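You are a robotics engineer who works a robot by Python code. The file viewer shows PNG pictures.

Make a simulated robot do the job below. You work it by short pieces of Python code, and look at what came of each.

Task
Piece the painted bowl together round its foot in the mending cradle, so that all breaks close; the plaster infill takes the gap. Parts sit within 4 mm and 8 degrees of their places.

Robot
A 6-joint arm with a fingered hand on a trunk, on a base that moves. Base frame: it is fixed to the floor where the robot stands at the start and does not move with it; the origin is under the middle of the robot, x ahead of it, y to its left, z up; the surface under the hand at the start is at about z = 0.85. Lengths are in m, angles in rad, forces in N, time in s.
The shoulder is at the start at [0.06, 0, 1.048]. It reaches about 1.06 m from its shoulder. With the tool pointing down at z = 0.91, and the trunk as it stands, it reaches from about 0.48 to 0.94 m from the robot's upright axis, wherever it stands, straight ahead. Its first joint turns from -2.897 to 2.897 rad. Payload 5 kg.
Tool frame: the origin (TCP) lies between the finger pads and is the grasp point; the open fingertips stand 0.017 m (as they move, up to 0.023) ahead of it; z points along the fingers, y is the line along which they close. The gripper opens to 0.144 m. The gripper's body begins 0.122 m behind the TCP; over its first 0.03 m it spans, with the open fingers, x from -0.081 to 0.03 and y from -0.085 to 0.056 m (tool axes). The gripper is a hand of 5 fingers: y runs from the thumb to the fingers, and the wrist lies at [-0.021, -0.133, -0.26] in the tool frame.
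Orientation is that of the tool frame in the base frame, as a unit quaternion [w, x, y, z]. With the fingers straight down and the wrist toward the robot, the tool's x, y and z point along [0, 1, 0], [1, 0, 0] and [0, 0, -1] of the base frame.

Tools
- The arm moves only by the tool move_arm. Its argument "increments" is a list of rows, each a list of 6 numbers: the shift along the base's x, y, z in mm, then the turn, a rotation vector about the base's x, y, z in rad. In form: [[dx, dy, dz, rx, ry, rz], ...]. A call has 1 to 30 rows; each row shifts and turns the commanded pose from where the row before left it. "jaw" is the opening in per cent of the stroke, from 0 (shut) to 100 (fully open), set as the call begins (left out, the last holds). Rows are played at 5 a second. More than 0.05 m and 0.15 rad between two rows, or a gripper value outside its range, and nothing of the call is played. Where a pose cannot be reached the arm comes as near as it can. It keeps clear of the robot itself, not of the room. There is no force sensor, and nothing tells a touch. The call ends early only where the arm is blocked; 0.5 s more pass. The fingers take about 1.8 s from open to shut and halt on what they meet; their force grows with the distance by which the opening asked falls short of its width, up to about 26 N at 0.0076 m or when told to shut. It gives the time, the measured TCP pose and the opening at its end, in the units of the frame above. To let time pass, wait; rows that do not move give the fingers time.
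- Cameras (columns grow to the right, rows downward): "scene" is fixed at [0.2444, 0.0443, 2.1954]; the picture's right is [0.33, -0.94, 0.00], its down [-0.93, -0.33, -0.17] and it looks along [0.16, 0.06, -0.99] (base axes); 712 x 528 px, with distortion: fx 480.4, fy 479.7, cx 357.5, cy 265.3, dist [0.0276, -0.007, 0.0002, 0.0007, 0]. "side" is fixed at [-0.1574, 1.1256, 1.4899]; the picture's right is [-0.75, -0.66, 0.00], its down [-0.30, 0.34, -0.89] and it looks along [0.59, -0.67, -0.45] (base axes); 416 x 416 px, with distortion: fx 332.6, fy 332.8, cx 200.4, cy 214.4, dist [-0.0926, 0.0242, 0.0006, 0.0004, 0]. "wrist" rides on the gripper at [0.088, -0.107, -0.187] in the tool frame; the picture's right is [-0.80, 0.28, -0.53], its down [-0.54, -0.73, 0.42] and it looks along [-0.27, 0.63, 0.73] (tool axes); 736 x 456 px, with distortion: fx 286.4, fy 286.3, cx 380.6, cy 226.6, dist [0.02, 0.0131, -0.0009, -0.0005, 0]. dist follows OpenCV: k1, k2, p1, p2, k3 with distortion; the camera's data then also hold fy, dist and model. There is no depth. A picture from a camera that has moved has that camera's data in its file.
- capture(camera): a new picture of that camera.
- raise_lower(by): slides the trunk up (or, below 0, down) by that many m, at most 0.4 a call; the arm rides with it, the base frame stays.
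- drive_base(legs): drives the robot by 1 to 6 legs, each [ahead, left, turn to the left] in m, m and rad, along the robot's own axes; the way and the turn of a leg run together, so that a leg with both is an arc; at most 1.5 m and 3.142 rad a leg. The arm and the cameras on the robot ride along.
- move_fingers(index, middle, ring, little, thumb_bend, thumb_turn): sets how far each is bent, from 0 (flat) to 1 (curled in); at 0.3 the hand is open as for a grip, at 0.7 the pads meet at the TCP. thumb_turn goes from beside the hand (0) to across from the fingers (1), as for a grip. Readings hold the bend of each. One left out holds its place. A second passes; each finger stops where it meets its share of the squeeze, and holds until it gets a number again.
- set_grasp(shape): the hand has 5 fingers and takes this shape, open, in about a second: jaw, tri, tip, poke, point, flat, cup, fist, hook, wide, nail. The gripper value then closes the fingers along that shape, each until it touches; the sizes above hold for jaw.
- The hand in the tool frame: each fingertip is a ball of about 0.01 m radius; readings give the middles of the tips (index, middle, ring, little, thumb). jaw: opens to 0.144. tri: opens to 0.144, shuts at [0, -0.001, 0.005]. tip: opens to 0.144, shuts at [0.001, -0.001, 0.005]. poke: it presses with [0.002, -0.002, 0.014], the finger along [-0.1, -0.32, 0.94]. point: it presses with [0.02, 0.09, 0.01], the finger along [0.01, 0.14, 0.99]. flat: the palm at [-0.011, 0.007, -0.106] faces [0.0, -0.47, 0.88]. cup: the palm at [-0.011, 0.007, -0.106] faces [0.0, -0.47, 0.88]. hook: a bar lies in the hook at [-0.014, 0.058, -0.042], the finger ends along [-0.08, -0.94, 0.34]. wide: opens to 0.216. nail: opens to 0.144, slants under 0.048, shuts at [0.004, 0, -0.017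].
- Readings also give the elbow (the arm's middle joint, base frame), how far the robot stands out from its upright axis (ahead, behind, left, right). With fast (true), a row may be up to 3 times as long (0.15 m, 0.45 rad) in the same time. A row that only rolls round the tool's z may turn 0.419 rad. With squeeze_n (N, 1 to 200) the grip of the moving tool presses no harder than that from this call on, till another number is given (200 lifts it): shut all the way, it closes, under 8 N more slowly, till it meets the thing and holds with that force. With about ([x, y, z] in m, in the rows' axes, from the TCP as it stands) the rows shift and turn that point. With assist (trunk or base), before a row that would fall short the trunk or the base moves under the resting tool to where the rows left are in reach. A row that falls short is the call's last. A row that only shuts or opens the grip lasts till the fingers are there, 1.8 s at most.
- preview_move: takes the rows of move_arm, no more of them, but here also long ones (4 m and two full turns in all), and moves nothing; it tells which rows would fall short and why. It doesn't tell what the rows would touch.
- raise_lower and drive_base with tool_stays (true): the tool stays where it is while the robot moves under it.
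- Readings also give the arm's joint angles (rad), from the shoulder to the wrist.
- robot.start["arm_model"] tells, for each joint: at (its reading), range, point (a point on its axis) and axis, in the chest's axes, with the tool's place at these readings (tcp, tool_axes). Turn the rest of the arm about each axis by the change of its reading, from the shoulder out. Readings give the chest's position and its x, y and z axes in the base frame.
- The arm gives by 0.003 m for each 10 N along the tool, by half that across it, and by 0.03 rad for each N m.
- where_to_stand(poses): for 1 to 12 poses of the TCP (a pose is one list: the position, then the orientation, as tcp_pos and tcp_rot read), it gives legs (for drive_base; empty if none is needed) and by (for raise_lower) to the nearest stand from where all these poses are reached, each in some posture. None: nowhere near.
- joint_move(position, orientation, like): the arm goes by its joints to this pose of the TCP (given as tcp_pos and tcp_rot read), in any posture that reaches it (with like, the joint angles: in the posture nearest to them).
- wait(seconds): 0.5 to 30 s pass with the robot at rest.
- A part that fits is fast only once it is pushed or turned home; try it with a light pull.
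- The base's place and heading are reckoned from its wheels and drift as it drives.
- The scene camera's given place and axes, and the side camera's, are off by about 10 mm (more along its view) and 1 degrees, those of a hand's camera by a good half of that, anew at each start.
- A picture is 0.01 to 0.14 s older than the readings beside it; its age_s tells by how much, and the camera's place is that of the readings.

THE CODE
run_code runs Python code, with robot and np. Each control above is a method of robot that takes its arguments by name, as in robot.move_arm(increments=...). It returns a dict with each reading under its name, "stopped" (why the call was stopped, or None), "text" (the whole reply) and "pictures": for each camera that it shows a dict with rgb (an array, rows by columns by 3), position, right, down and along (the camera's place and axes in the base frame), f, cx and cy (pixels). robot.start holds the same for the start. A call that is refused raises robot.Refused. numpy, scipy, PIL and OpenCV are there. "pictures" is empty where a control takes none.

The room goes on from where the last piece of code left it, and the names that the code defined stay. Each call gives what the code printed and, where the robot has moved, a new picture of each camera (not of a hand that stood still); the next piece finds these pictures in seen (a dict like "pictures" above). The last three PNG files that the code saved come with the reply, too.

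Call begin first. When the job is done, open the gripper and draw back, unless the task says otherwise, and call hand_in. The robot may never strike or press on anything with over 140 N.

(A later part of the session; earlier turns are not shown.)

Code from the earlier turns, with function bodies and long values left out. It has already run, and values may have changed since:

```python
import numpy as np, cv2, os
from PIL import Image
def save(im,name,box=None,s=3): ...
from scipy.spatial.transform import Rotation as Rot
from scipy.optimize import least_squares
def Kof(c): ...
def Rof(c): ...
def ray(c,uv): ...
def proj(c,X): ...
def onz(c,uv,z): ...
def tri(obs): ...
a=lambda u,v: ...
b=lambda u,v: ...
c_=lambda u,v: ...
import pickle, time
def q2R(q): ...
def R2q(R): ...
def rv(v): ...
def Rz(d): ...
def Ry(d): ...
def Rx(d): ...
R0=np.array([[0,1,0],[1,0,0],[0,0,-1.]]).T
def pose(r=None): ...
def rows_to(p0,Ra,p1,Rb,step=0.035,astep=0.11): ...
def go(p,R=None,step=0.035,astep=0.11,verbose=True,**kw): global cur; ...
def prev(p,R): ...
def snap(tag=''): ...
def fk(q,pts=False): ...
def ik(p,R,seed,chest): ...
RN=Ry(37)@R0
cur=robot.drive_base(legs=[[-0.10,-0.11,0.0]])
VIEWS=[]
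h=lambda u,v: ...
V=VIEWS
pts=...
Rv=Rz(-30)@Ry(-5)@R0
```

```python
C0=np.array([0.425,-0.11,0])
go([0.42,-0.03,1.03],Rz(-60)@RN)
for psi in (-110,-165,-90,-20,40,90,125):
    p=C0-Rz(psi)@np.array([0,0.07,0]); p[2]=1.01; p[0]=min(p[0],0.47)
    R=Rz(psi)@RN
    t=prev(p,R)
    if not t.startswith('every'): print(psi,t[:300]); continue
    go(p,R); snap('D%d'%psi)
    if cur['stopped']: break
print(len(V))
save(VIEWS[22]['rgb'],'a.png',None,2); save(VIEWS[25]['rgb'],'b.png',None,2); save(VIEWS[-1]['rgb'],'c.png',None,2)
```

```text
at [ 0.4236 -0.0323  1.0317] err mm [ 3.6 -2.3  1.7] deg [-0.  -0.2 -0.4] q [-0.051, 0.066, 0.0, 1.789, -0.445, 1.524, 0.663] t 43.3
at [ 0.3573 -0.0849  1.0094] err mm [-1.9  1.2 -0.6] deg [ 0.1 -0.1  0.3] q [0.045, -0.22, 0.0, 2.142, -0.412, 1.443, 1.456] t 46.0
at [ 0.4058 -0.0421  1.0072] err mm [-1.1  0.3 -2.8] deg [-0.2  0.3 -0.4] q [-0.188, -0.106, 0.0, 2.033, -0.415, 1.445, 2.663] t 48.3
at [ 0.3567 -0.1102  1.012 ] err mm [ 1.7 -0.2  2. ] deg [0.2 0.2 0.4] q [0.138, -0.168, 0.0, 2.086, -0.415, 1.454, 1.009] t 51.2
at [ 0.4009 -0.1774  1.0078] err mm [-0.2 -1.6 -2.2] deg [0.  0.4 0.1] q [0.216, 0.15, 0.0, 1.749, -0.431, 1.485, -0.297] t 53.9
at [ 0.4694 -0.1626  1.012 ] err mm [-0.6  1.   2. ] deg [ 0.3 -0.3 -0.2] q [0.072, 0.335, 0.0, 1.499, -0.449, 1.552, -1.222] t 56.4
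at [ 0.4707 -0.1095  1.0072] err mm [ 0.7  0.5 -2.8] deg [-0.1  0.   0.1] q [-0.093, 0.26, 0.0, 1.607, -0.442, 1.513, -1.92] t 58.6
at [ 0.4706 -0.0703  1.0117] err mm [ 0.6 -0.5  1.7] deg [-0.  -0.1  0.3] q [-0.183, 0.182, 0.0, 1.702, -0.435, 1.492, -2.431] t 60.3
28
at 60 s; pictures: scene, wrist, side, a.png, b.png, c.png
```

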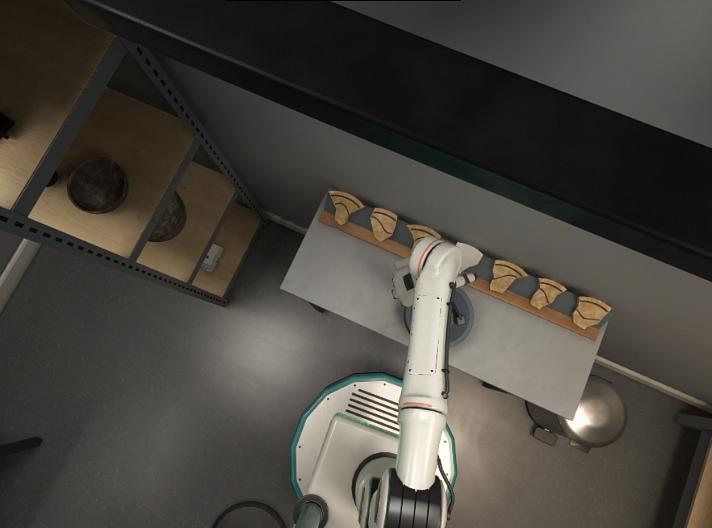

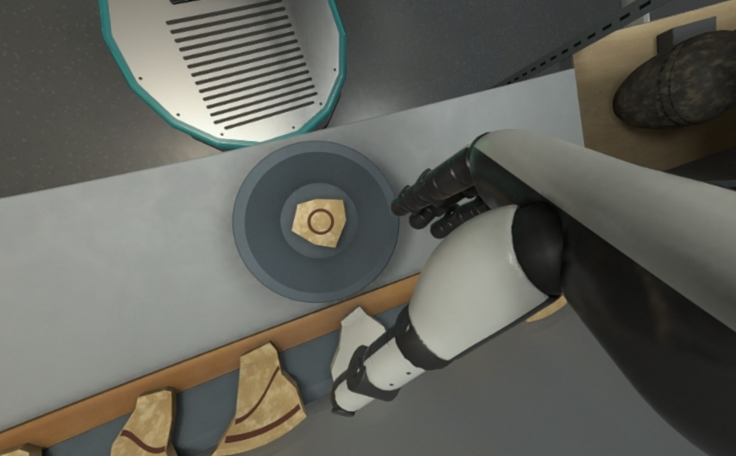

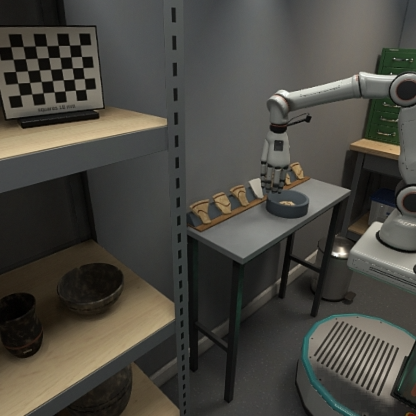

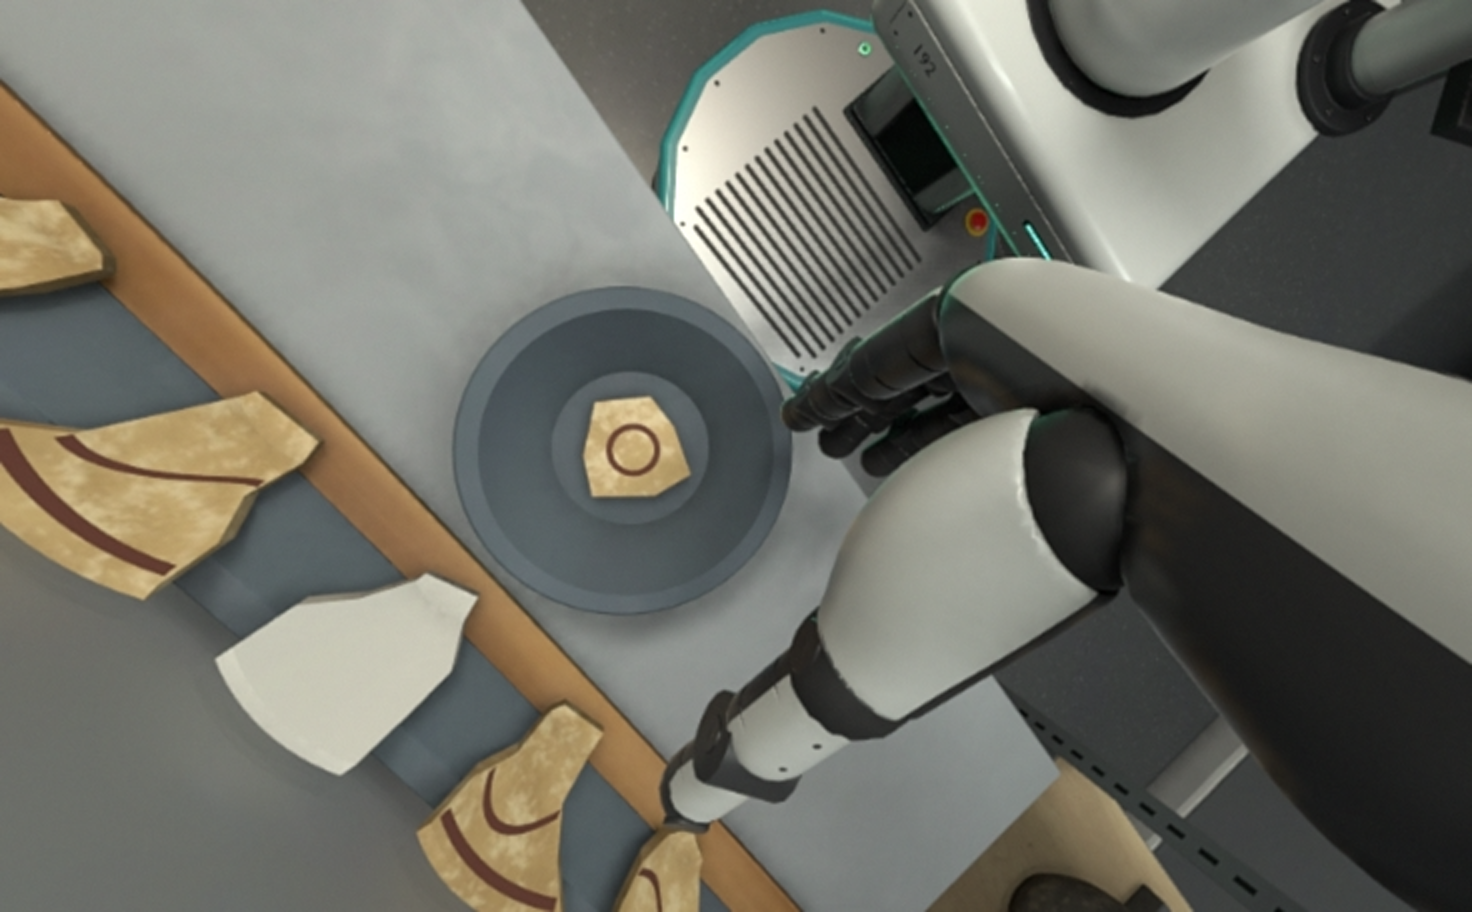

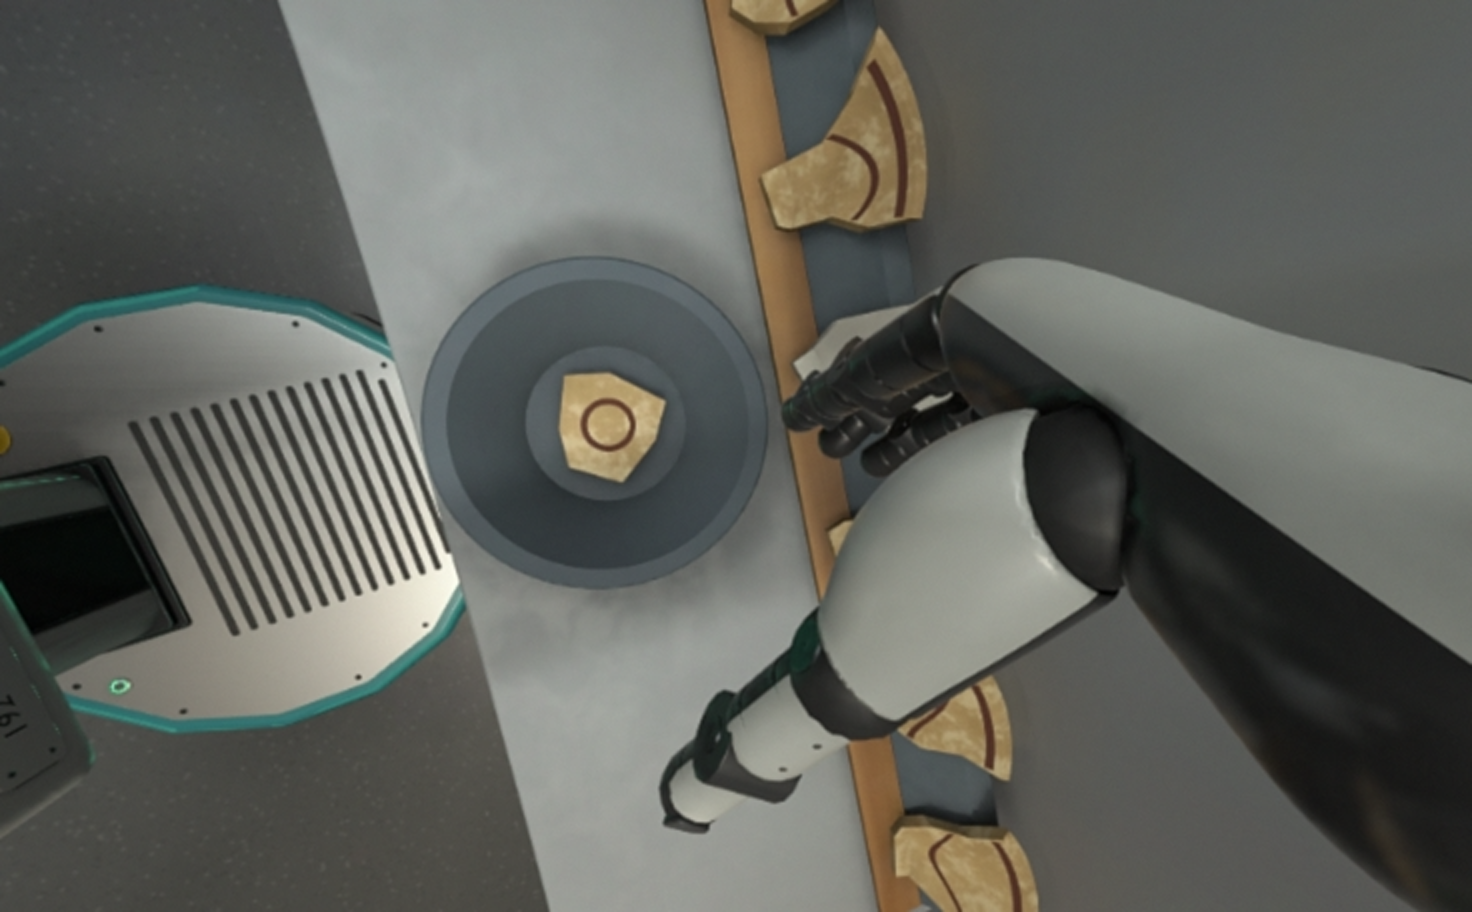

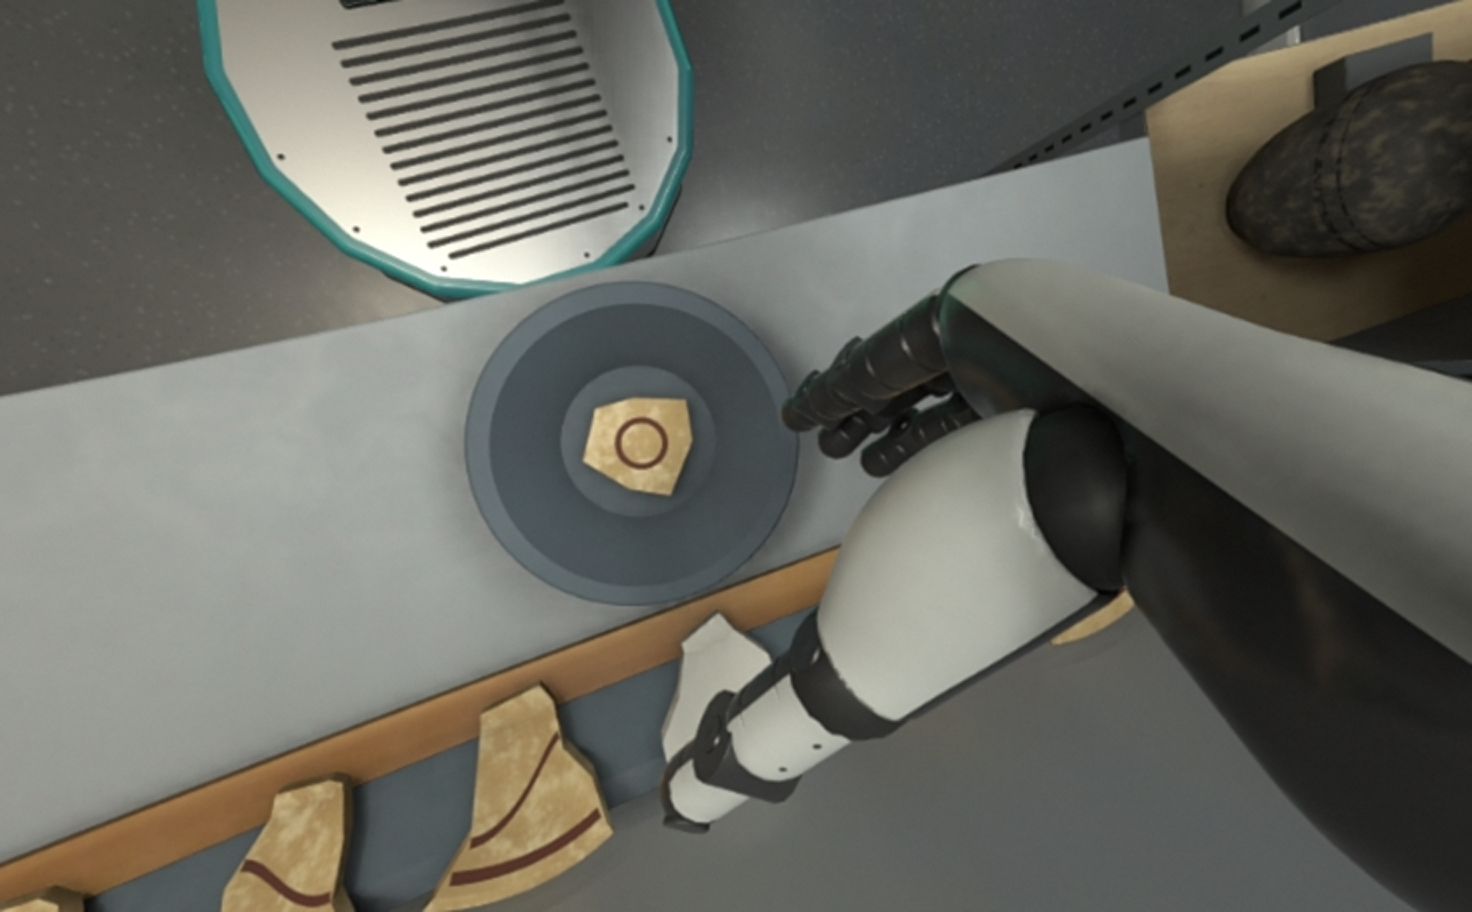

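```python
pickle.dump(V,open('views.pkl','wb'))
import scipy.sparse as sp
# hand mask: pixels that barely change over views
st=np.stack([v['rgb'].astype(np.float32) for v in V])
poly=np.array([[388,208],[398,186],[420,166],[468,142],[480,128],[520,124],[620,160],[736,184],[736,456],[688,456],[610,380],[556,306],[450,372],[425,374],[395,404],[374,405],[356,420],[328,416],[328,385],[352,343],[392,316],[406,298],[412,270],[428,245],[405,232],[388,215]])
HM=np.zeros((456,736),np.uint8); cv2.fillPoly(HM,[poly],1); HM=cv2.dilate(HM,np.ones((5,5),np.uint8))
for v in V:
    v['p0']=np.array(v['position']); 
    U,_,Vt=np.linalg.svd(Rof(v)); v['R0']=U@Vt
    v['g']=cv2.cvtColor(v['rgb'],cv2.COLOR_RGB2GRAY).astype(np.float32)
    v['hm']=HM
def setcam(v,p,R):
    v['position']=p; v['right'],v['down'],v['along']=R.T
def rect(v,O,e1,e2,nx,ny,res,img=None):
    xs=(np.arange(nx)-(nx-1)/2)*res; ys=(np.arange(ny)-(ny-1)/2)*res
    X=O+xs[None,:,None]*e1+ys[:,None,None]*e2
    uv=proj(v,X.reshape(-1,3)).reshape(ny,nx,2).astype(np.float32)
    im=cv2.remap(v['rgb'] if img is None else img,uv[...,0],uv[...,1],cv2.INTER_CUBIC)
    bad=cv2.remap(v['hm'],uv[...,0],uv[...,1],cv2.INTER_NEAREST,borderValue=1)
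    dep=((X-v['position'])@v['along'])
    return im,(bad>0)|(dep<0.03)
th=np.radians(-4.0)
ex=np.array([np.cos(th),np.sin(th),0]); ey=np.array([-np.sin(th),np.cos(th),0]); ez=np.array([0,0,1.])
sl=np.radians(48)
eu=np.cos(sl)*ex+np.sin(sl)*ez; en=-np.sin(sl)*ex+np.cos(sl)*ez
O=np.array([0.578,-0.12,0.912])
ims=[]
for i in (2,4,9,11,16,18):
    im,bad=rect(V[i],O,-ey,-eu,1500,220,0.0006); im[bad]=0; ims.append(im)
Image.fromarray(np.vstack(ims)).save('a.png')
```

```text
at 60 s; pictures: a.png
```

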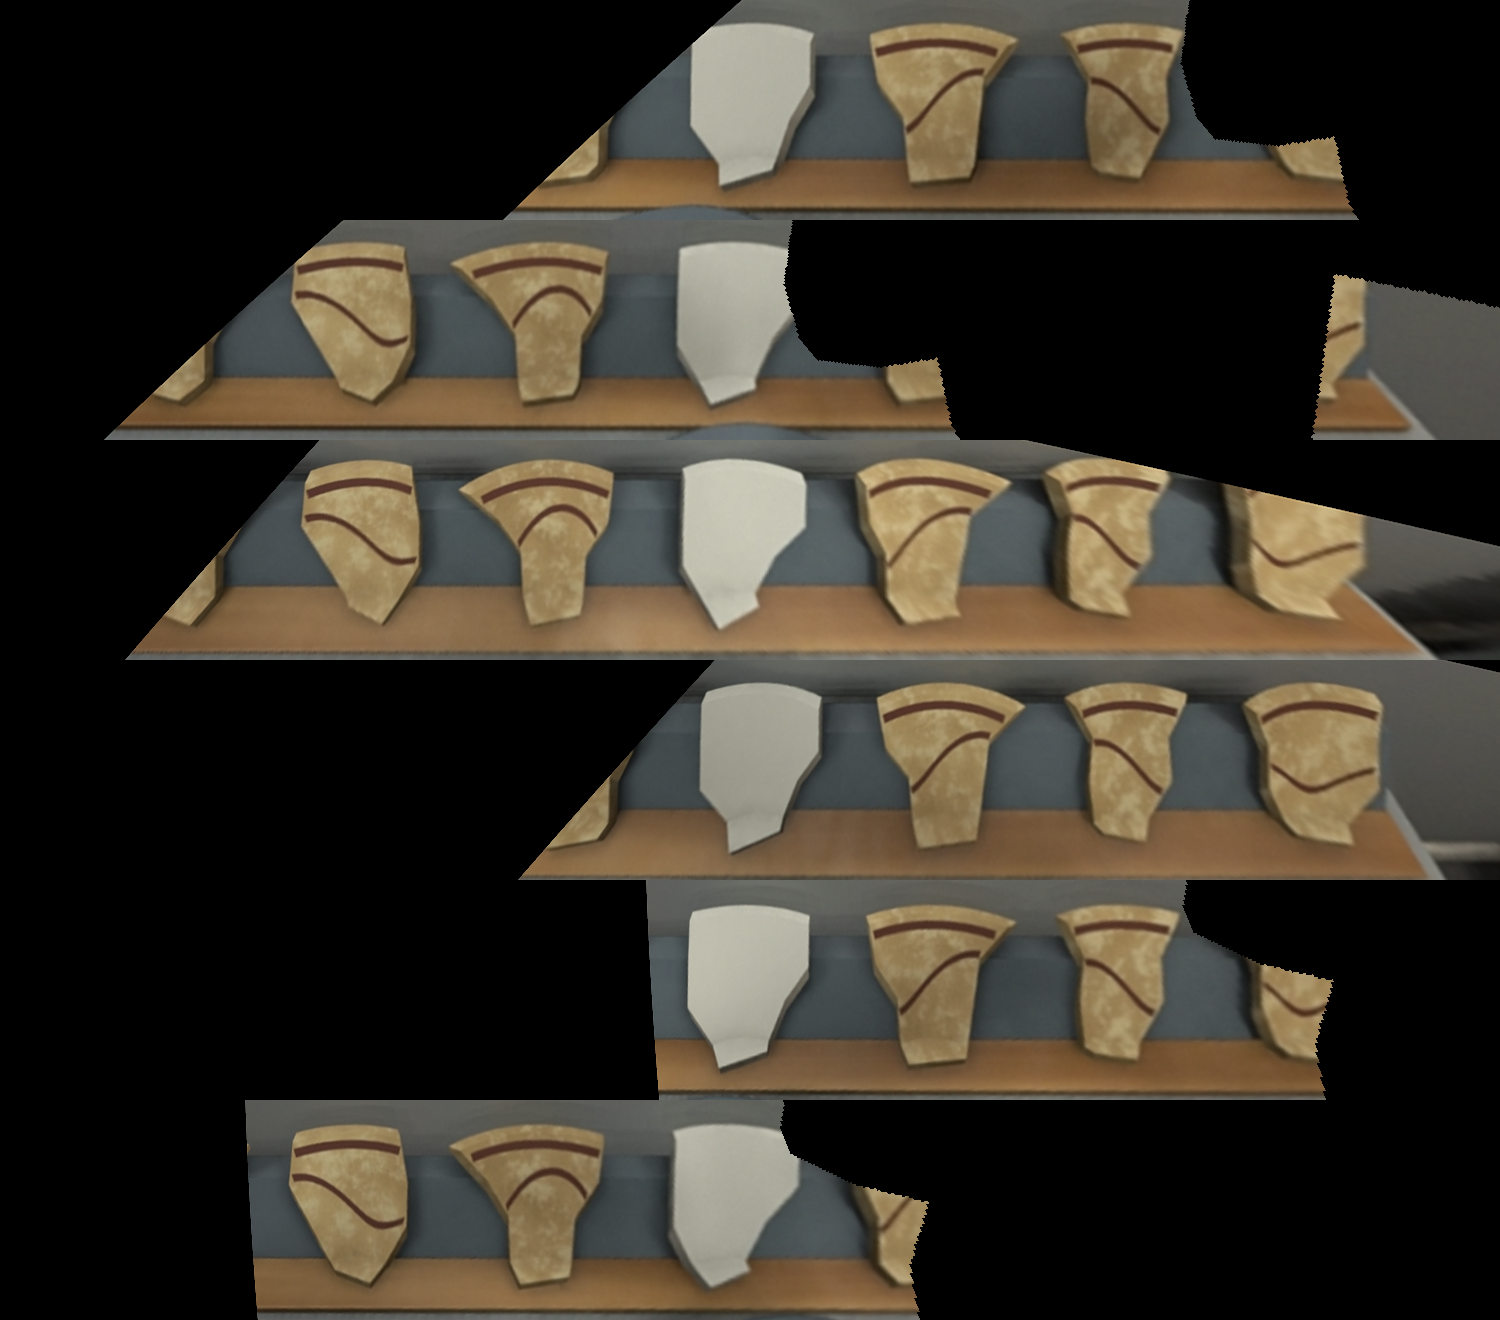

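```python
RES=0.0005
cent={k:O-ey*((px-749.5)*0.0006) for k,px in zip(range(1,8),(170,355,545,745,940,1125,1312))}
def tanmask(im):
    f=im.astype(np.float32); r,g,b=f[...,0],f[...,1],f[...,2]
    tan=(r-b>25)&((g-b)/(r-b+1e-3)>0.60)
    red=(r-g>15)&((g-b)/(r-b+1e-3)<0.35)
    return tan,red
def subpk(m):
    j,i=np.unravel_index(np.argmax(m),m.shape)
    if j==0 or i==0 or j==m.shape[0]-1 or i==m.shape[1]-1: return None
    H=np.array([[m[j,i+1]-2*m[j,i]+m[j,i-1],(m[j+1,i+1]+m[j-1,i-1]-m[j+1,i-1]-m[j-1,i+1])/4],[0,m[j+1,i]-2*m[j,i]+m[j-1,i]]]); H[1,0]=H[0,1]
    g=np.array([m[j,i+1]-m[j,i-1],m[j+1,i]-m[j-1,i]])/2
    w=np.linalg.eigvalsh(-H)
    if w[0]<=1e-4: return None
    d=-np.linalg.solve(H,g)
    if np.abs(d).max()>1: return None
    return np.array([i,j])+d,m[j,i],w
objs={k:(cent[k],-ey,-eu) for k in (1,2,3,5,6,7)}
objs[0]=(np.array([0.425,-0.108,0.882]),-ey,-ex)
TR=[]; dbg=[]
from scipy import ndimage as ndi
for k,(Oc,e1,e2) in objs.items():
    n=np.cross(e2,e1); N=261
    cand=[]
    for i,v in enumerate(V):
        d=v['position']-Oc; dist=np.linalg.norm(d); ca=d@n/dist
        if ca<0.6: continue
        im,bad=rect(v,Oc,e1,e2,N,N,RES)
        cand.append((i,ca/dist,bad[40:220,50:210].mean(),im,bad))
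    ref=max([c for c in cand if c[2]<0.005],key=lambda c:c[1])
    tan,red=tanmask(ref[3]); m=ndi.binary_closing(tan|red,iterations=3); m=ndi.binary_opening(m,iterations=3)
    lab,_=ndi.label(m); m=ndi.binary_fill_holes(lab==lab[130,130])
    gref=cv2.cvtColor(ref[3],cv2.COLOR_RGB2GRAY).astype(np.float32)
    dt=ndi.distance_transform_edt(m)
    seeds=cv2.goodFeaturesToTrack(cv2.GaussianBlur(gref,(0,0),1.5),45,0.002,10,mask=(dt>13).astype(np.uint8),blockSize=15).reshape(-1,2).astype(int)
    tr=[{'k':k,'X':Oc+(s[0]-130)*RES*e1+(s[1]-130)*RES*e2,'n':n,'ref':ref[0],'obs':{}} for s in seeds]
    for t in tr: t['obs'][ref[0]]=proj(V[ref[0]],t['X'])[0]
    for c in cand:
        if c[0]==ref[0] or c[2]>0.6: continue
        g=cv2.cvtColor(c[3],cv2.COLOR_RGB2GRAY).astype(np.float32)
        mm=cv2.matchTemplate(g,gref[30:-30,30:-30],cv2.TM_CCOEFF_NORMED,mask=(dt>3)[30:-30,30:-30].astype(np.float32))
        j,i=np.unravel_index(np.nanargmax(mm),mm.shape); sh=np.array([i-30,j-30])
        if mm[j,i]<0.4: continue
        for s,t in zip(seeds,tr):
            r=12;w=7; x,y=s+sh
            if min(x,y)-r-w<0 or max(x,y)+r+w>=N or c[4][y-r-3:y+r+4,x-r-3:x+r+4].any(): continue
            q=subpk(cv2.matchTemplate(g[y-r-w:y+r+w+1,x-r-w:x+r+w+1],gref[s[1]-r:s[1]+r+1,s[0]-r:s[0]+r+1],cv2.TM_CCOEFF_NORMED))
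            if q is None or q[1]<0.8 or q[2][0]/q[2][1]<0.08: continue
            xy=np.array([x,y])+q[0]-w
            t['obs'][c[0]]=proj(V[c[0]],Oc+(xy[0]-130)*RES*e1+(xy[1]-130)*RES*e2)[0]
    tr=[t for t in tr if len(t['obs'])>=3]; TR+=tr
    print(k,'ref',ref[0],len(tr),np.mean([len(t['obs']) for t in tr]))
def BA(TR,he0=np.zeros(6),sp_=0.0008,sr=0.002):
    nv=len(V); vi=np.array([i for t in TR for i in t['obs']]); ti=np.array([j for j,t in enumerate(TR) for i in t['obs']]); uv=np.array([o for t in TR for o in t['obs'].values()])
    P0=np.array([v['p0'] for v in V]); RR=np.array([v['R0'] for v in V]); c=V[0]
    cam={'position':np.zeros(3),'right':np.array([1.,0,0]),'down':np.array([0,1.,0]),'along':np.array([0,0,1.]),'f':c['f'],'fy':c['fy'],'cx':c['cx'],'cy':c['cy'],'dist':c['dist']}
    def cams(x):
        he=x[:6]; d=x[6:6+6*nv].reshape(nv,6)
        return P0+RR@he[:3]+d[:,:3], Rot.from_rotvec(d[:,3:]).as_matrix()@RR@rv(he[3:])
    def f(x):
        p,R=cams(x); X=x[6+6*nv:].reshape(-1,3); d=x[6:6+6*nv].reshape(nv,6)
        q=np.einsum('nji,nj->ni',R[vi],X[ti]-p[vi])
        return np.r_[((proj(cam,q)-uv)/0.25).ravel(),(d/np.r_[[sp_]*3,[sr]*3]).ravel()]
    x0=np.r_[he0,np.zeros(6*nv),np.array([t['X'] for t in TR]).ravel()]
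    A=sp.lil_matrix((2*len(vi)+6*nv,len(x0)),dtype=int)
    for n,(i,j) in enumerate(zip(vi,ti)):
        A[2*n:2*n+2,:6]=1;A[2*n:2*n+2,6+6*i:12+6*i]=1;A[2*n:2*n+2,6+6*nv+3*j:9+6*nv+3*j]=1
    for n in range(6*nv): A[2*len(vi)+n,6+n]=1
    from scipy.optimize._numdiff import approx_derivative,group_columns
    grp=group_columns(A); x=x0
    for it in range(14):
        r=f(x); J=approx_derivative(f,x,method='2-point',abs_step=1e-7,sparsity=(A.tocsr(),grp))
        e=np.linalg.norm(r[:2*len(vi)].reshape(-1,2),axis=1); cc=max(1.5,20*0.5**it)
        w=np.r_[np.repeat(1/(1+(e/cc)**2),2),np.ones(6*nv)]
        H=(J.T@sp.diags(w)@J).toarray(); x=x-np.linalg.solve(H+1e-3*np.eye(len(x)),J.T@(w*r))
    r=f(x); e=np.linalg.norm(r[:2*len(vi)].reshape(-1,2),axis=1)*0.25
    p,R=cams(x)
    for i,v in enumerate(V): setcam(v,p[i],R[i])
    X=x[6+6*nv:].reshape(-1,3)
    for j,t in enumerate(TR): t['X']=X[j]; t['e']=np.median(e[ti==j])
    d=x[6:6+6*nv].reshape(nv,6)
    print('med px',np.median(e),'90%',np.percentile(e,90),'he',(x[:3]*1000).round(2),np.degrees(x[3:6]).round(3),'view dev mm',(d[:,:3].std(0)*1000).round(2),'deg',np.degrees(d[:,3:].std(0)).round(3))
    print('sd he',np.sqrt(np.diag(np.linalg.inv(H))[:6])*1000)
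    return x[:6],d
t0=time.time(); HE,dev=BA(TR); print(time.time()-t0)
```

```text
1 ref 19 22 6.454545454545454
2 ref 18 25 8.16
3 ref 17 25 12.16
5 ref 15 24 12.791666666666666
6 ref 15 20 9.15
7 ref 14 16 5.4375
0 ref 22 25 11.48
med px 0.10013653218452886 90% 0.2850699181216846 he [-2.97  5.61 -2.1 ] [-0.298 -0.33   0.095] view dev mm [0.4  0.41 0.57] deg [0.058 0.043 0.057]
sd he [0.4099 0.2926 0.7105 0.8264 0.6781 0.8982]
0.667940616607666
at 60 s; pictures: none, as the robot has not moved
```

```python
TR=[t for t in TR if t['e']<0.3]
PX={k:np.array([t['X'] for t in TR if t['k']==k]) for k in objs}
print('foot z',PX[0][:,2].mean(),PX[0][:,2].std(),np.linalg.lstsq(np.c_[PX[0][:,:2]-PX[0][:,:2].mean(0),np.ones(len(PX[0]))],PX[0][:,2],rcond=None)[0])
for k in (1,2,3,5,6,7):
    L=(PX[k]-cent[k])@np.array([-ey,eu,en]).T
    A=np.c_[np.ones(len(L)),L[:,0],L[:,1],L[:,0]**2,L[:,0]*L[:,1],L[:,1]**2]
    s=np.linalg.lstsq(A,L[:,2],rcond=None)[0]; print(k,s,'slope',48+np.degrees(np.arctan(s[2])),'rms mm',(A@s-L[:,2]).std()*1000, L[:,1].min(),L[:,1].max())
def edges(v,X,T,w=3.0,pol=0,img=None,minc=2.0):
    uv=proj(v,X); t=proj(v,X+T*1e-4)-uv; t/=np.linalg.norm(t,axis=1,keepdims=True); n=np.c_[t[:,1],-t[:,0]]
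    ss=np.arange(-w-0.5,w+0.51,0.25)
    im=v['g'] if img is None else img
    pr=0
    for o in (-1,0,1):
        Q=(uv[:,None]+ss[None,:,None]*n[:,None]+o*t[:,None]).astype(np.float32)
        pr=pr+cv2.remap(im,Q[...,0],Q[...,1],cv2.INTER_CUBIC).astype(np.float32)/3
    bad=cv2.remap(v['hm'],Q[...,0],Q[...,1],cv2.INTER_NEAREST,borderValue=1).any(1)|(((X-v['position'])@v['along'])<0.05)
    g=pr[:,4:]-pr[:,:-4]
    g=np.linalg.norm(g,axis=2) if g.ndim==3 else (np.abs(g) if pol==0 else g*pol)
    g=ndi.gaussian_filter1d(g,1.0,axis=1)
    j=g.argmax(1); ok=(j>0)&(j<g.shape[1]-1)&~bad; j=np.clip(j,1,g.shape[1]-2); a=np.arange(len(j))
    den=g[a,j-1]-2*g[a,j]+g[a,j+1]; s=ss[2:-2][j]+0.25*0.5*(g[a,j-1]-g[a,j+1])/np.minimum(den,-1e-6)
    ok&=g[a,j]>minc
    return uv+s[:,None]*n,n,ok
def fitcurve(fn,x0,views,ws=(6,3,2),sel=None,**kw):
    x=np.array(x0,float)
    for w in ws:
        X,T=fn(x); D=[]
        for v in views:
            p,n,ok=edges(v,X,T,w,**kw)
            if sel is not None: ok&=sel(v,X)
            if ok.any(): D.append((v,p[ok],n[ok],ok))
        def f(x):
            X,T=fn(x); return np.concatenate([((proj(v,X[ok])-p)*n).sum(1) for v,p,n,ok in D])
        s=least_squares(f,x,loss='cauchy',f_scale=0.4,x_scale=1e-3); x=s.x
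    return x,np.median(np.abs(s.fun)),len(s.fun)
def circ(x):
    a=np.linspace(0,2*np.pi,90,endpoint=False)
    return np.c_[x[0]+x[3]*np.cos(a),x[1]+x[3]*np.sin(a),x[2]+0*a],np.c_[-np.sin(a),np.cos(a),0*a]
CV=[V[i] for i in (2,3,4,10,11,16,17,21,22,23,24,25,26,27)]
for nm,x0 in [('floor',[.425,-.108,.873,.046]),('inner',[.425,-.108,.92,.077]),('outer',[.425,-.108,.92,.09])]:
    print(nm,*fitcurve(circ,x0,CV,ws=(8,5,3,2)))
im,_=rect(V[22],np.array([.425,-.108,.882]),-ey,-ex,900,900,0.00025); Image.fromarray(im).save('a.png')
```

```text
foot z 0.8745521125938974 0.00014570710381280855 [0.0001 0.0008 0.8746]
1 [-0.0168  0.2043  0.0919  5.9765 -0.1416  2.3069] slope 53.249212407482275 rms mm 0.7268427724056151 -0.046320554320774296 0.020002662628998923
2 [-0.0167  0.1076  0.0607  6.8523  0.0432 -0.0421] slope 51.47495220870001 rms mm 0.22398505950221947 -0.03168402946418776 0.019906782402534965
3 [-0.0168  0.0441  0.0695  5.5169  0.8065  1.4093] slope 51.978414151745085 rms mm 0.6737794365709573 -0.047634684901816035 0.022048764519646796
5 [-0.0162  0.0248  0.0872  5.0689 -0.207   2.3614] slope 52.98455599709281 rms mm 0.9794657039218491 -0.04759671938595318 0.023907104371014218
6 [-0.0155 -0.0989  0.1642  9.6991 -3.5153  3.2055] slope 57.32268368577765 rms mm 0.989906955076945 -0.05010699017539825 0.019499732668611963
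7 [-0.0144 -0.0819  0.0737  5.6748 -1.1555  0.484 ] slope 52.21337494985471 rms mm 0.18500716471486303 -0.01112217095536626 0.014034412900819148
floor [ 0.4214 -0.0989  0.8664  0.0467] 0.07724994256589465 1207
inner [ 0.424  -0.1046  0.906   0.0841] 0.46495558080608546 674
outer [ 0.4216 -0.0989  0.9052  0.0901] 0.10418861198059637 993
at 60 s; pictures: a.png
```

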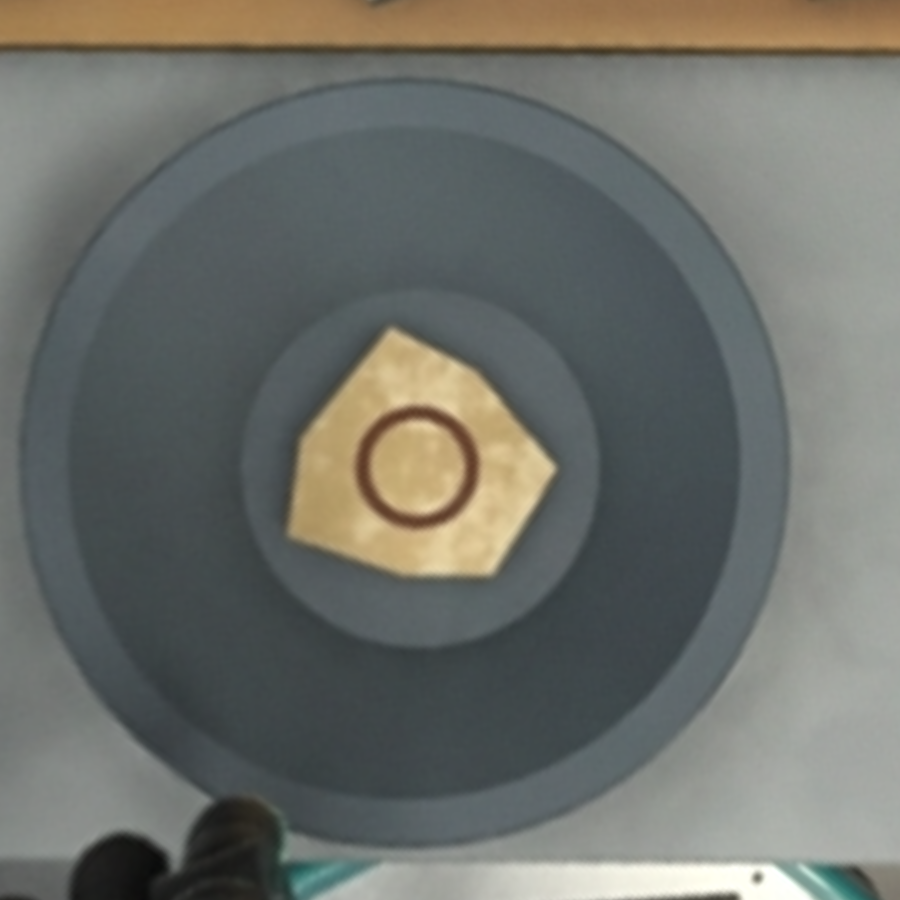

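```python
x,_,_=fitcurve(circ,[.4215,-.0989,.9052,.079],CV,ws=(3,2)); print('inner',x,_)
CC=np.array([0.4215,-0.0989,0.8665])
print('cradle slope',np.degrees(np.arctan2(x[2]-0.8664,x[3]-0.0467)))
# close-ups
def closeup(k,idx,s=5,half=0.062):
    out=[]
    for i in idx:
        v=V[i]; Oc=cent[k]+np.array([0.008,0,-0.008]); d=Oc-v['position']; d/=np.linalg.norm(d)
        e1=np.cross(d,eu); e1/=np.linalg.norm(e1); e2=np.cross(d,e1)
        im,bad=rect(v,Oc,e1,e2,440,440,half*2/440); out.append(im)
    return np.hstack(out)
Image.fromarray(np.vstack([closeup(4,(2,9,22)),closeup(4,(16,7,18)),closeup(3,(17,7,22))])).save('a.png')
```

```text
inner [ 0.4215 -0.0989  0.9072  0.078 ] 1082
cradle slope 52.541802981954035
at 60 s; pictures: a.png
```

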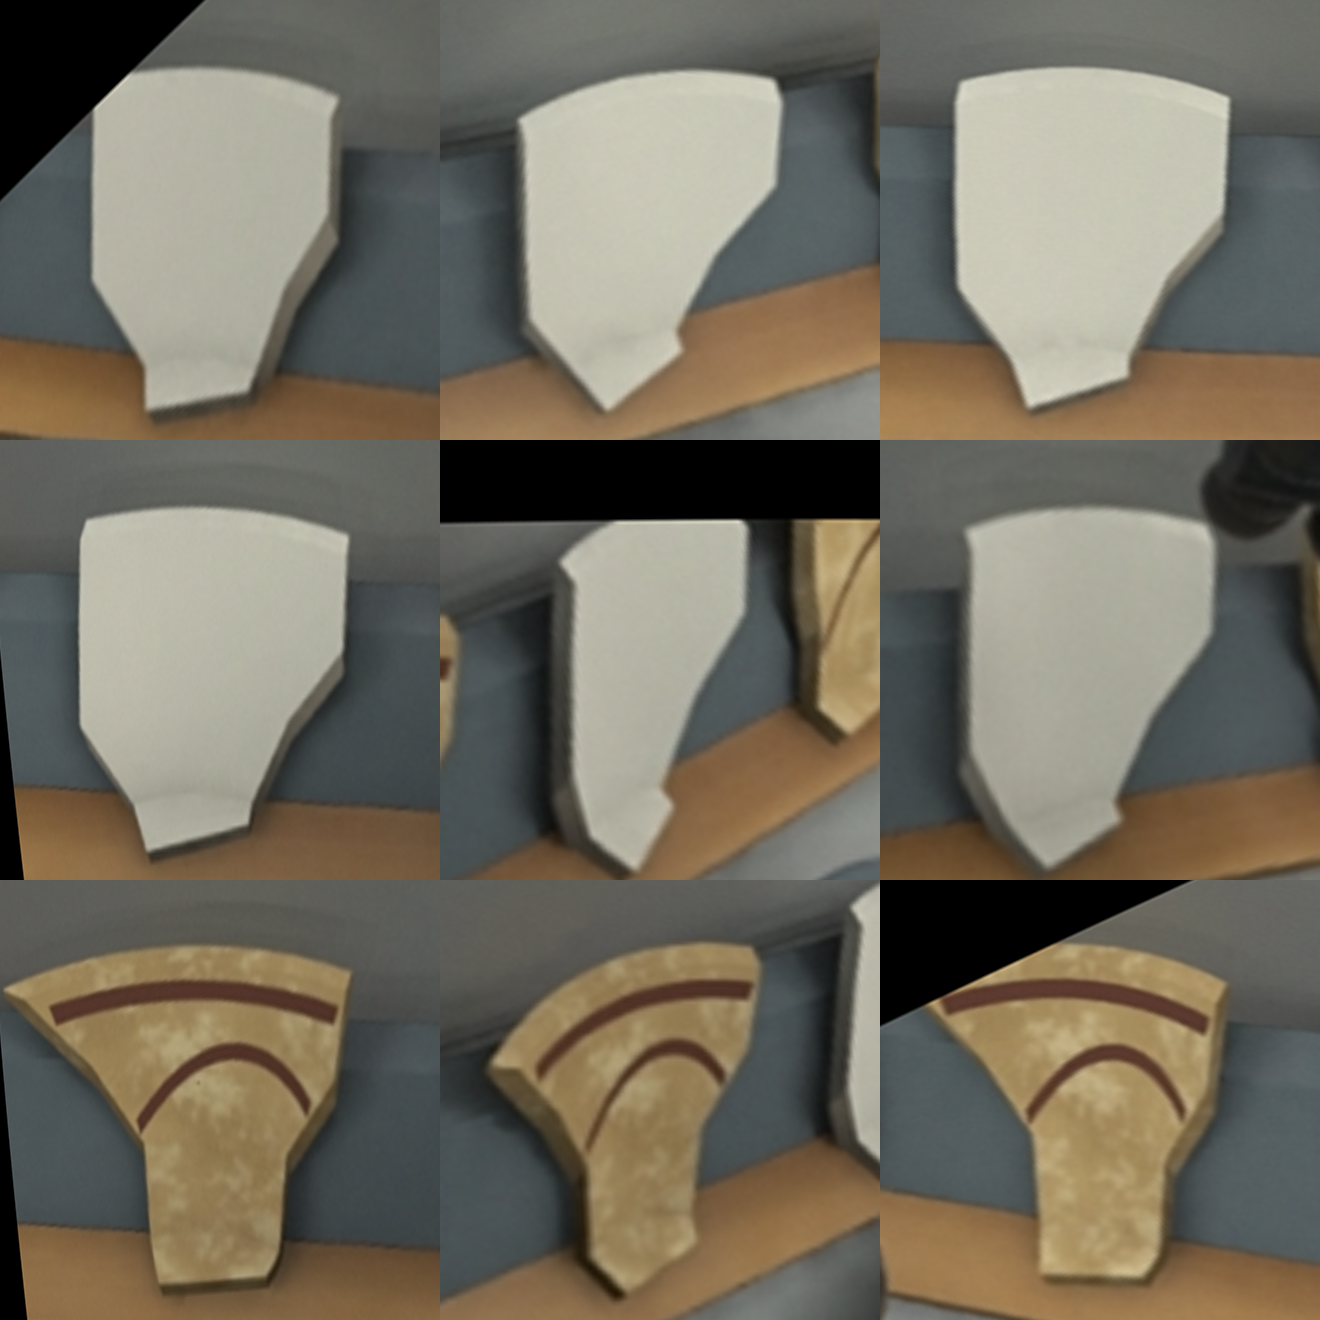

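```python
AL=np.radians(52.0); TH=0.008
Rb=np.array([ex,ey,ez]).T
def ri(z,r0=0.0467): return r0+z/np.tan(AL)-TH/np.sin(AL)
def cyl(r,a,z):
    r,a,z=np.broadcast_arrays(r,a,z); return np.stack([r*np.cos(a),r*np.sin(a),z],-1)
POSE={}
for k in (1,2,3,5,6,7):
    X=PX[k]; 
    def f(x):
        L=(X-np.array([x[0],x[1],0.856]))@Rb; r=np.hypot(L[:,0],L[:,1])
        dc=(r-ri(L[:,2]))*np.sin(AL); df=TH-L[:,2]
        return np.maximum(dc,df)*1000
    s=least_squares(f,(cent[k]-0.07*ex)[:2],loss='cauchy',f_scale=0.3)
    POSE[k]=(np.r_[s.x,0.856],Rb.copy()); print(k,s.x,np.median(np.abs(s.fun)),'toe z',np.sort(X[:,2])[:3])
POSE[4]=((POSE[3][0]+POSE[5][0])/2,Rb.copy())
def unwrap(v,pz,amax=45,res=0.0002,rmax=0.118,ztop=0.087,a0=0):
    xs=np.arange(rmax,0.015,-res); ys=np.arange(0.07,-0.07,-res)
    x,y=np.meshgrid(xs,ys,indexing='ij'); r=np.hypot(x,y)
    z=np.clip((r-ri(0))*np.tan(AL),TH,ztop)
    X=np.stack([x,y,z],-1).reshape(-1,3)@(pz[1]@Rz(a0)).T+pz[0]
    uv=proj(v,X).reshape(x.shape+(2,)).astype(np.float32)
    im=cv2.remap(v['rgb'],uv[...,0],uv[...,1],cv2.INTER_CUBIC)
    return im
Image.fromarray(np.vstack([np.hstack([unwrap(V[i],POSE[3]) for i in (17,9)]),np.hstack([unwrap(V[i],POSE[4]) for i in (16,10)])])).save('a.png')
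```

```text
1 [0.5453 0.247 ] 0.227969194511115 toe z [0.867  0.868  0.8689]
2 [0.5364 0.1284] 0.13291387231263224 toe z [0.8764 0.8787 0.8812]
3 [0.5274 0.0105] 0.18186842554630658 toe z [0.8666 0.8676 0.8681]
5 [ 0.5098 -0.2249] 0.18761593899190102 toe z [0.8686 0.8713 0.8715]
6 [ 0.5013 -0.3404] 0.09507607741427004 toe z [0.8665 0.8678 0.8685]
7 [ 0.4923 -0.4597] 0.09902075850794562 toe z [0.8934 0.8976 0.8985]
at 60 s; pictures: a.png
```

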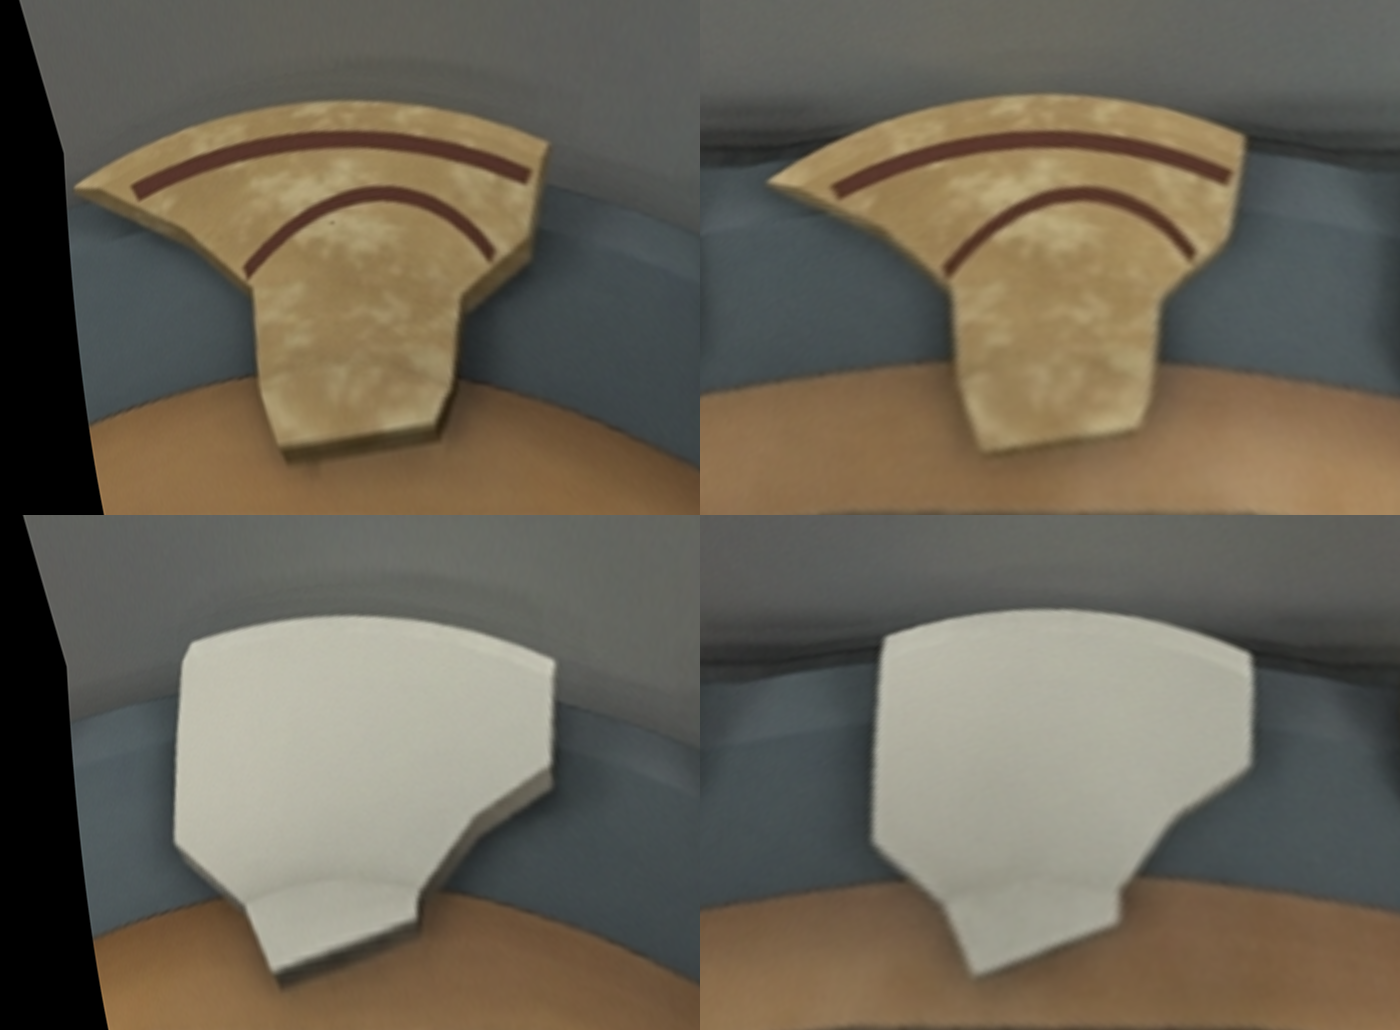

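```python
def goodviews(k,camin=0.55):
    out=[]
    for i,v in enumerate(V):
        d=v['position']-cent[k]; dist=np.linalg.norm(d); 
        uv=proj(v,cent[k])[0]
        if d@en/dist>camin and 0<uv[0]<736 and 0<uv[1]<456 and (-d)@v['along']>0.1 and not HM[int(uv[1]),int(uv[0])]: out.append(i)
    return out
GV={k:goodviews(k) for k in range(1,8)}; print(GV)
def arc(pz,r,z,a1=-17,a2=17,n=24):
    a=np.radians(np.linspace(a1,a2,n)); 
    return cyl(r,a,z)@pz[1].T+pz[0],np.c_[-np.sin(a),np.cos(a),0*a]@pz[1].T
for k in (1,2,3,4,5,6,7):
    vs=[V[i] for i in GV[k]]
    r=[fitcurve(lambda x:arc(POSE[k],x[0],x[1]),[0.105,0.078],vs,ws=(8,4,2),pol=-1)]
    if k!=4:
        r+= [fitcurve(lambda x:arc(POSE[k],x[0],x[1]),[0.0915,0.071],vs,ws=(3,2),pol=1),fitcurve(lambda x:arc(POSE[k],x[0],x[1]),[0.088,0.066],vs,ws=(3,2),pol=-1)]
    print(k,[(a[0].round(4),round(a[1],2),a[2]) for a in r])
```

```text
{1: [5, 6, 7, 8, 19, 20, 26], 2: [4, 5, 6, 7, 8, 9, 18, 19, 20, 21], 3: [3, 4, 5, 7, 8, 9, 10, 17, 18, 19, 21, 22, 23, 24, 25], 4: [2, 3, 4, 8, 9, 10, 11, 16, 17, 18, 21, 22, 23, 24], 5: [1, 2, 3, 6, 8, 9, 10, 11, 12, 15, 16, 17, 21, 22, 23, 24, 27], 6: [0, 1, 2, 9, 10, 11, 12, 13, 14, 15, 16, 27], 7: [0, 1, 5, 10, 11, 12, 13, 14, 15, 25]}
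1 [(array([0.1071, 0.0763]), np.float64(0.51), 28), (array([0.0929, 0.0735]), np.float64(0.23), 98), (array([0.0871, 0.0637]), np.float64(0.34), 127)]
2 [(array([0.0918, 0.102 ]), np.float64(0.7), 99), (array([0.0927, 0.0739]), np.float64(0.25), 166), (array([0.0873, 0.0638]), np.float64(0.29), 59)]
3 [(array([0.1115, 0.055 ]), np.float64(0.68), 121), (array([0.0904, 0.0704]), np.float64(0.45), 65), (array([0.0871, 0.0649]), np.float64(0.47), 93)]
4 [(array([0.1021, 0.0776]), np.float64(0.36), 228)]
5 [(array([0.1007, 0.0812]), np.float64(0.85), 113), (array([0.0979, 0.0594]), np.float64(0.63), 120), (array([0.0868, 0.0638]), np.float64(0.36), 200)]
6 [(array([0.1027, 0.0766]), np.float64(0.36), 122), (array([0.093 , 0.0732]), np.float64(0.19), 153), (array([0.0865, 0.0641]), np.float64(0.34), 215)]
7 [(array([0.1093, 0.0588]), np.float64(0.53), 99), (array([0.0932, 0.0733]), np.float64(0.35), 79), (array([0.0864, 0.0641]), np.float64(0.31), 115)]
at 60 s; pictures: none, as the robot has not moved
```

```python
from scipy.optimize._numdiff import approx_derivative
KS=[1,2,3,4,5,6,7]
def mkpose(p): return (np.array([p[0],p[1],p[2]]),Rb@rv([p[3],p[4],0]))
x=np.r_[0.1025,0.0765,0.092,0.071,0.088,0.066,np.radians(52),0.03655,np.concatenate([np.r_[POSE[k][0],0,0] for k in KS])]
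SP={1:(-24,24),2:(-15,15),3:(-19,24),4:(-18,15),5:(-20,20),6:(-15,15),7:(-18,18)}
for w in (5,3,2,1.5):
    D=[]
    for j,k in enumerate(KS):
        pz=mkpose(x[8+5*j:13+5*j])
        for ci,pol in ((0,1),(1,-1),(2,1)):
            if k==4 and ci: continue
            X,T=arc(pz,x[2*ci],x[2*ci+1],*SP[k])
            for i in GV[k]:
                p,n,ok=edges(V[i],X,T,w if ci==0 else min(w,2.5),pol)
                if ok.any(): D.append((j,k,ci,i,p[ok],n[ok],ok))
    def f(x):
        pz=[mkpose(x[8+5*j:13+5*j]) for j in range(7)]; cache={}; r=[]
        for j,k,ci,i,p,n,ok in D:
            if (j,ci) not in cache: cache[j,ci]=arc(pz[j],x[2*ci],x[2*ci+1],*SP[k])[0]
            r.append(((proj(V[i],cache[j,ci][ok])-p)*n).sum(1)/0.3)
        for j,k in enumerate(KS):
            if k==4: r.append(x[11+5*j:13+5*j]/0.003); continue
            L=(PX[k]-pz[j][0])@pz[j][1]; L=L[L[:,2]>0.018]
            r.append(np.zeros(len(PX[k])));r[-1][:len(L)]=(np.hypot(L[:,0],L[:,1])-x[7]-L[:,2]/np.tan(x[6]))*np.sin(x[6])/0.00015
        r.append([(np.mean(x[10::5])-0.856)/1e-5,(x[7]+0.04/np.tan(x[6])-ri(0.04))/0.002])
        return np.concatenate(r)
    s=least_squares(f,x,loss='soft_l1',x_scale=1e-3,max_nfev=15); x=s.x
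    print(w,np.median(np.abs(s.fun))*0.3,x[:8],np.degrees(x[6]))
for j,k in enumerate(KS): print(k,x[8+5*j:11+5*j],np.degrees(x[11+5*j:13+5*j]))
XF=x.copy()
```

```text
5 0.06186827267931422 [0.1013 0.0745 0.0917 0.0709 0.0883 0.0665 0.9076 0.0366] 52.00105865199607
3 0.060704617944557705 [0.0997 0.0754 0.0902 0.0717 0.0868 0.0673 0.9186 0.0356] 52.6345211247674
2 0.06076617483328329 [0.0998 0.0754 0.0902 0.0717 0.0868 0.0673 0.9188 0.0357] 52.64411270949961
1.5 0.061746145096069405 [0.0998 0.0754 0.0902 0.0717 0.0868 0.0673 0.9187 0.0357] 52.63968393423578
1 [0.546  0.2465 0.8562] [-0.1696  0.722 ]
2 [0.5372 0.129  0.8563] [0.241  0.6874]
3 [0.5284 0.0115 0.8562] [-0.022   0.6071]
4 [ 0.5203 -0.1063  0.8553] [-0.0902  0.0139]
5 [ 0.5105 -0.2241  0.8563] [0.1232 0.7961]
6 [ 0.502  -0.3418  0.8558] [-0.2604  0.376 ]
7 [ 0.4932 -0.4593  0.8559] [0.1942 0.4298]
at 60 s; pictures: none, as the robot has not moved
```

```python
AL=XF[6]; RI0=XF[7]
def ri(z): return RI0+z/np.tan(AL)
for j,k in enumerate(KS): POSE[k]=mkpose(XF[8+5*j:13+5*j])
POSE[4]=((POSE[3][0]+POSE[5][0])/2+np.array([0.0003,0,0]),Rb@Ry(0.6))
def comb(k,res=0.0002):
    acc=[]
    for i in GV[k]:
        v=V[i]; d=v['position']-cent[k]; dist=np.linalg.norm(d)
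        if d@en/dist<0.75: continue
        xs=np.arange(0.118,0.015,-res); ys=np.arange(0.07,-0.07,-res)
        x,y=np.meshgrid(xs,ys,indexing='ij'); r=np.hypot(x,y); z=np.clip((r-ri(0))*np.tan(AL),TH,0.0754)
        uv=proj(v,np.stack([x,y,z],-1).reshape(-1,3)@POSE[k][1].T+POSE[k][0]).reshape(x.shape+(2,)).astype(np.float32)
        im=cv2.remap(v['rgb'],uv[...,0],uv[...,1],cv2.INTER_CUBIC).astype(np.float32)
        im[cv2.remap(HM,uv[...,0],uv[...,1],cv2.INTER_NEAREST,borderValue=1)>0]=np.nan
        acc.append(im)
    import warnings; warnings.simplefilter('ignore')
    return np.nan_to_num(np.nanmean(acc,0)).astype(np.uint8)
UW={k:comb(k) for k in KS}
def grid(im,step=50):
    im=im.copy()
    for x in range(0,im.shape[1],step):
        for y in range(0,im.shape[0],step): cv2.circle(im,(x,y),1,(0,255,255),-1)
    return im
Image.fromarray(np.vstack([np.hstack([grid(UW[1]),grid(UW[2])]),np.hstack([grid(UW[3]),grid(UW[4])])])).save('a.png')
ft,_=rect(V[22],CC+np.array([0,0,0.008]),np.array([0,-1.,0]),np.array([-1.,0,0]),UW[1].shape[1],UW[1].shape[0],0.0002)
Image.fromarray(np.vstack([np.hstack([grid(UW[5]),grid(UW[6])]),np.hstack([grid(UW[7]),grid(ft)])])).save('b.png')
print(UW[1].shape)
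```

```text
(515, 700, 3)
at 60 s; pictures: a.png, b.png
```

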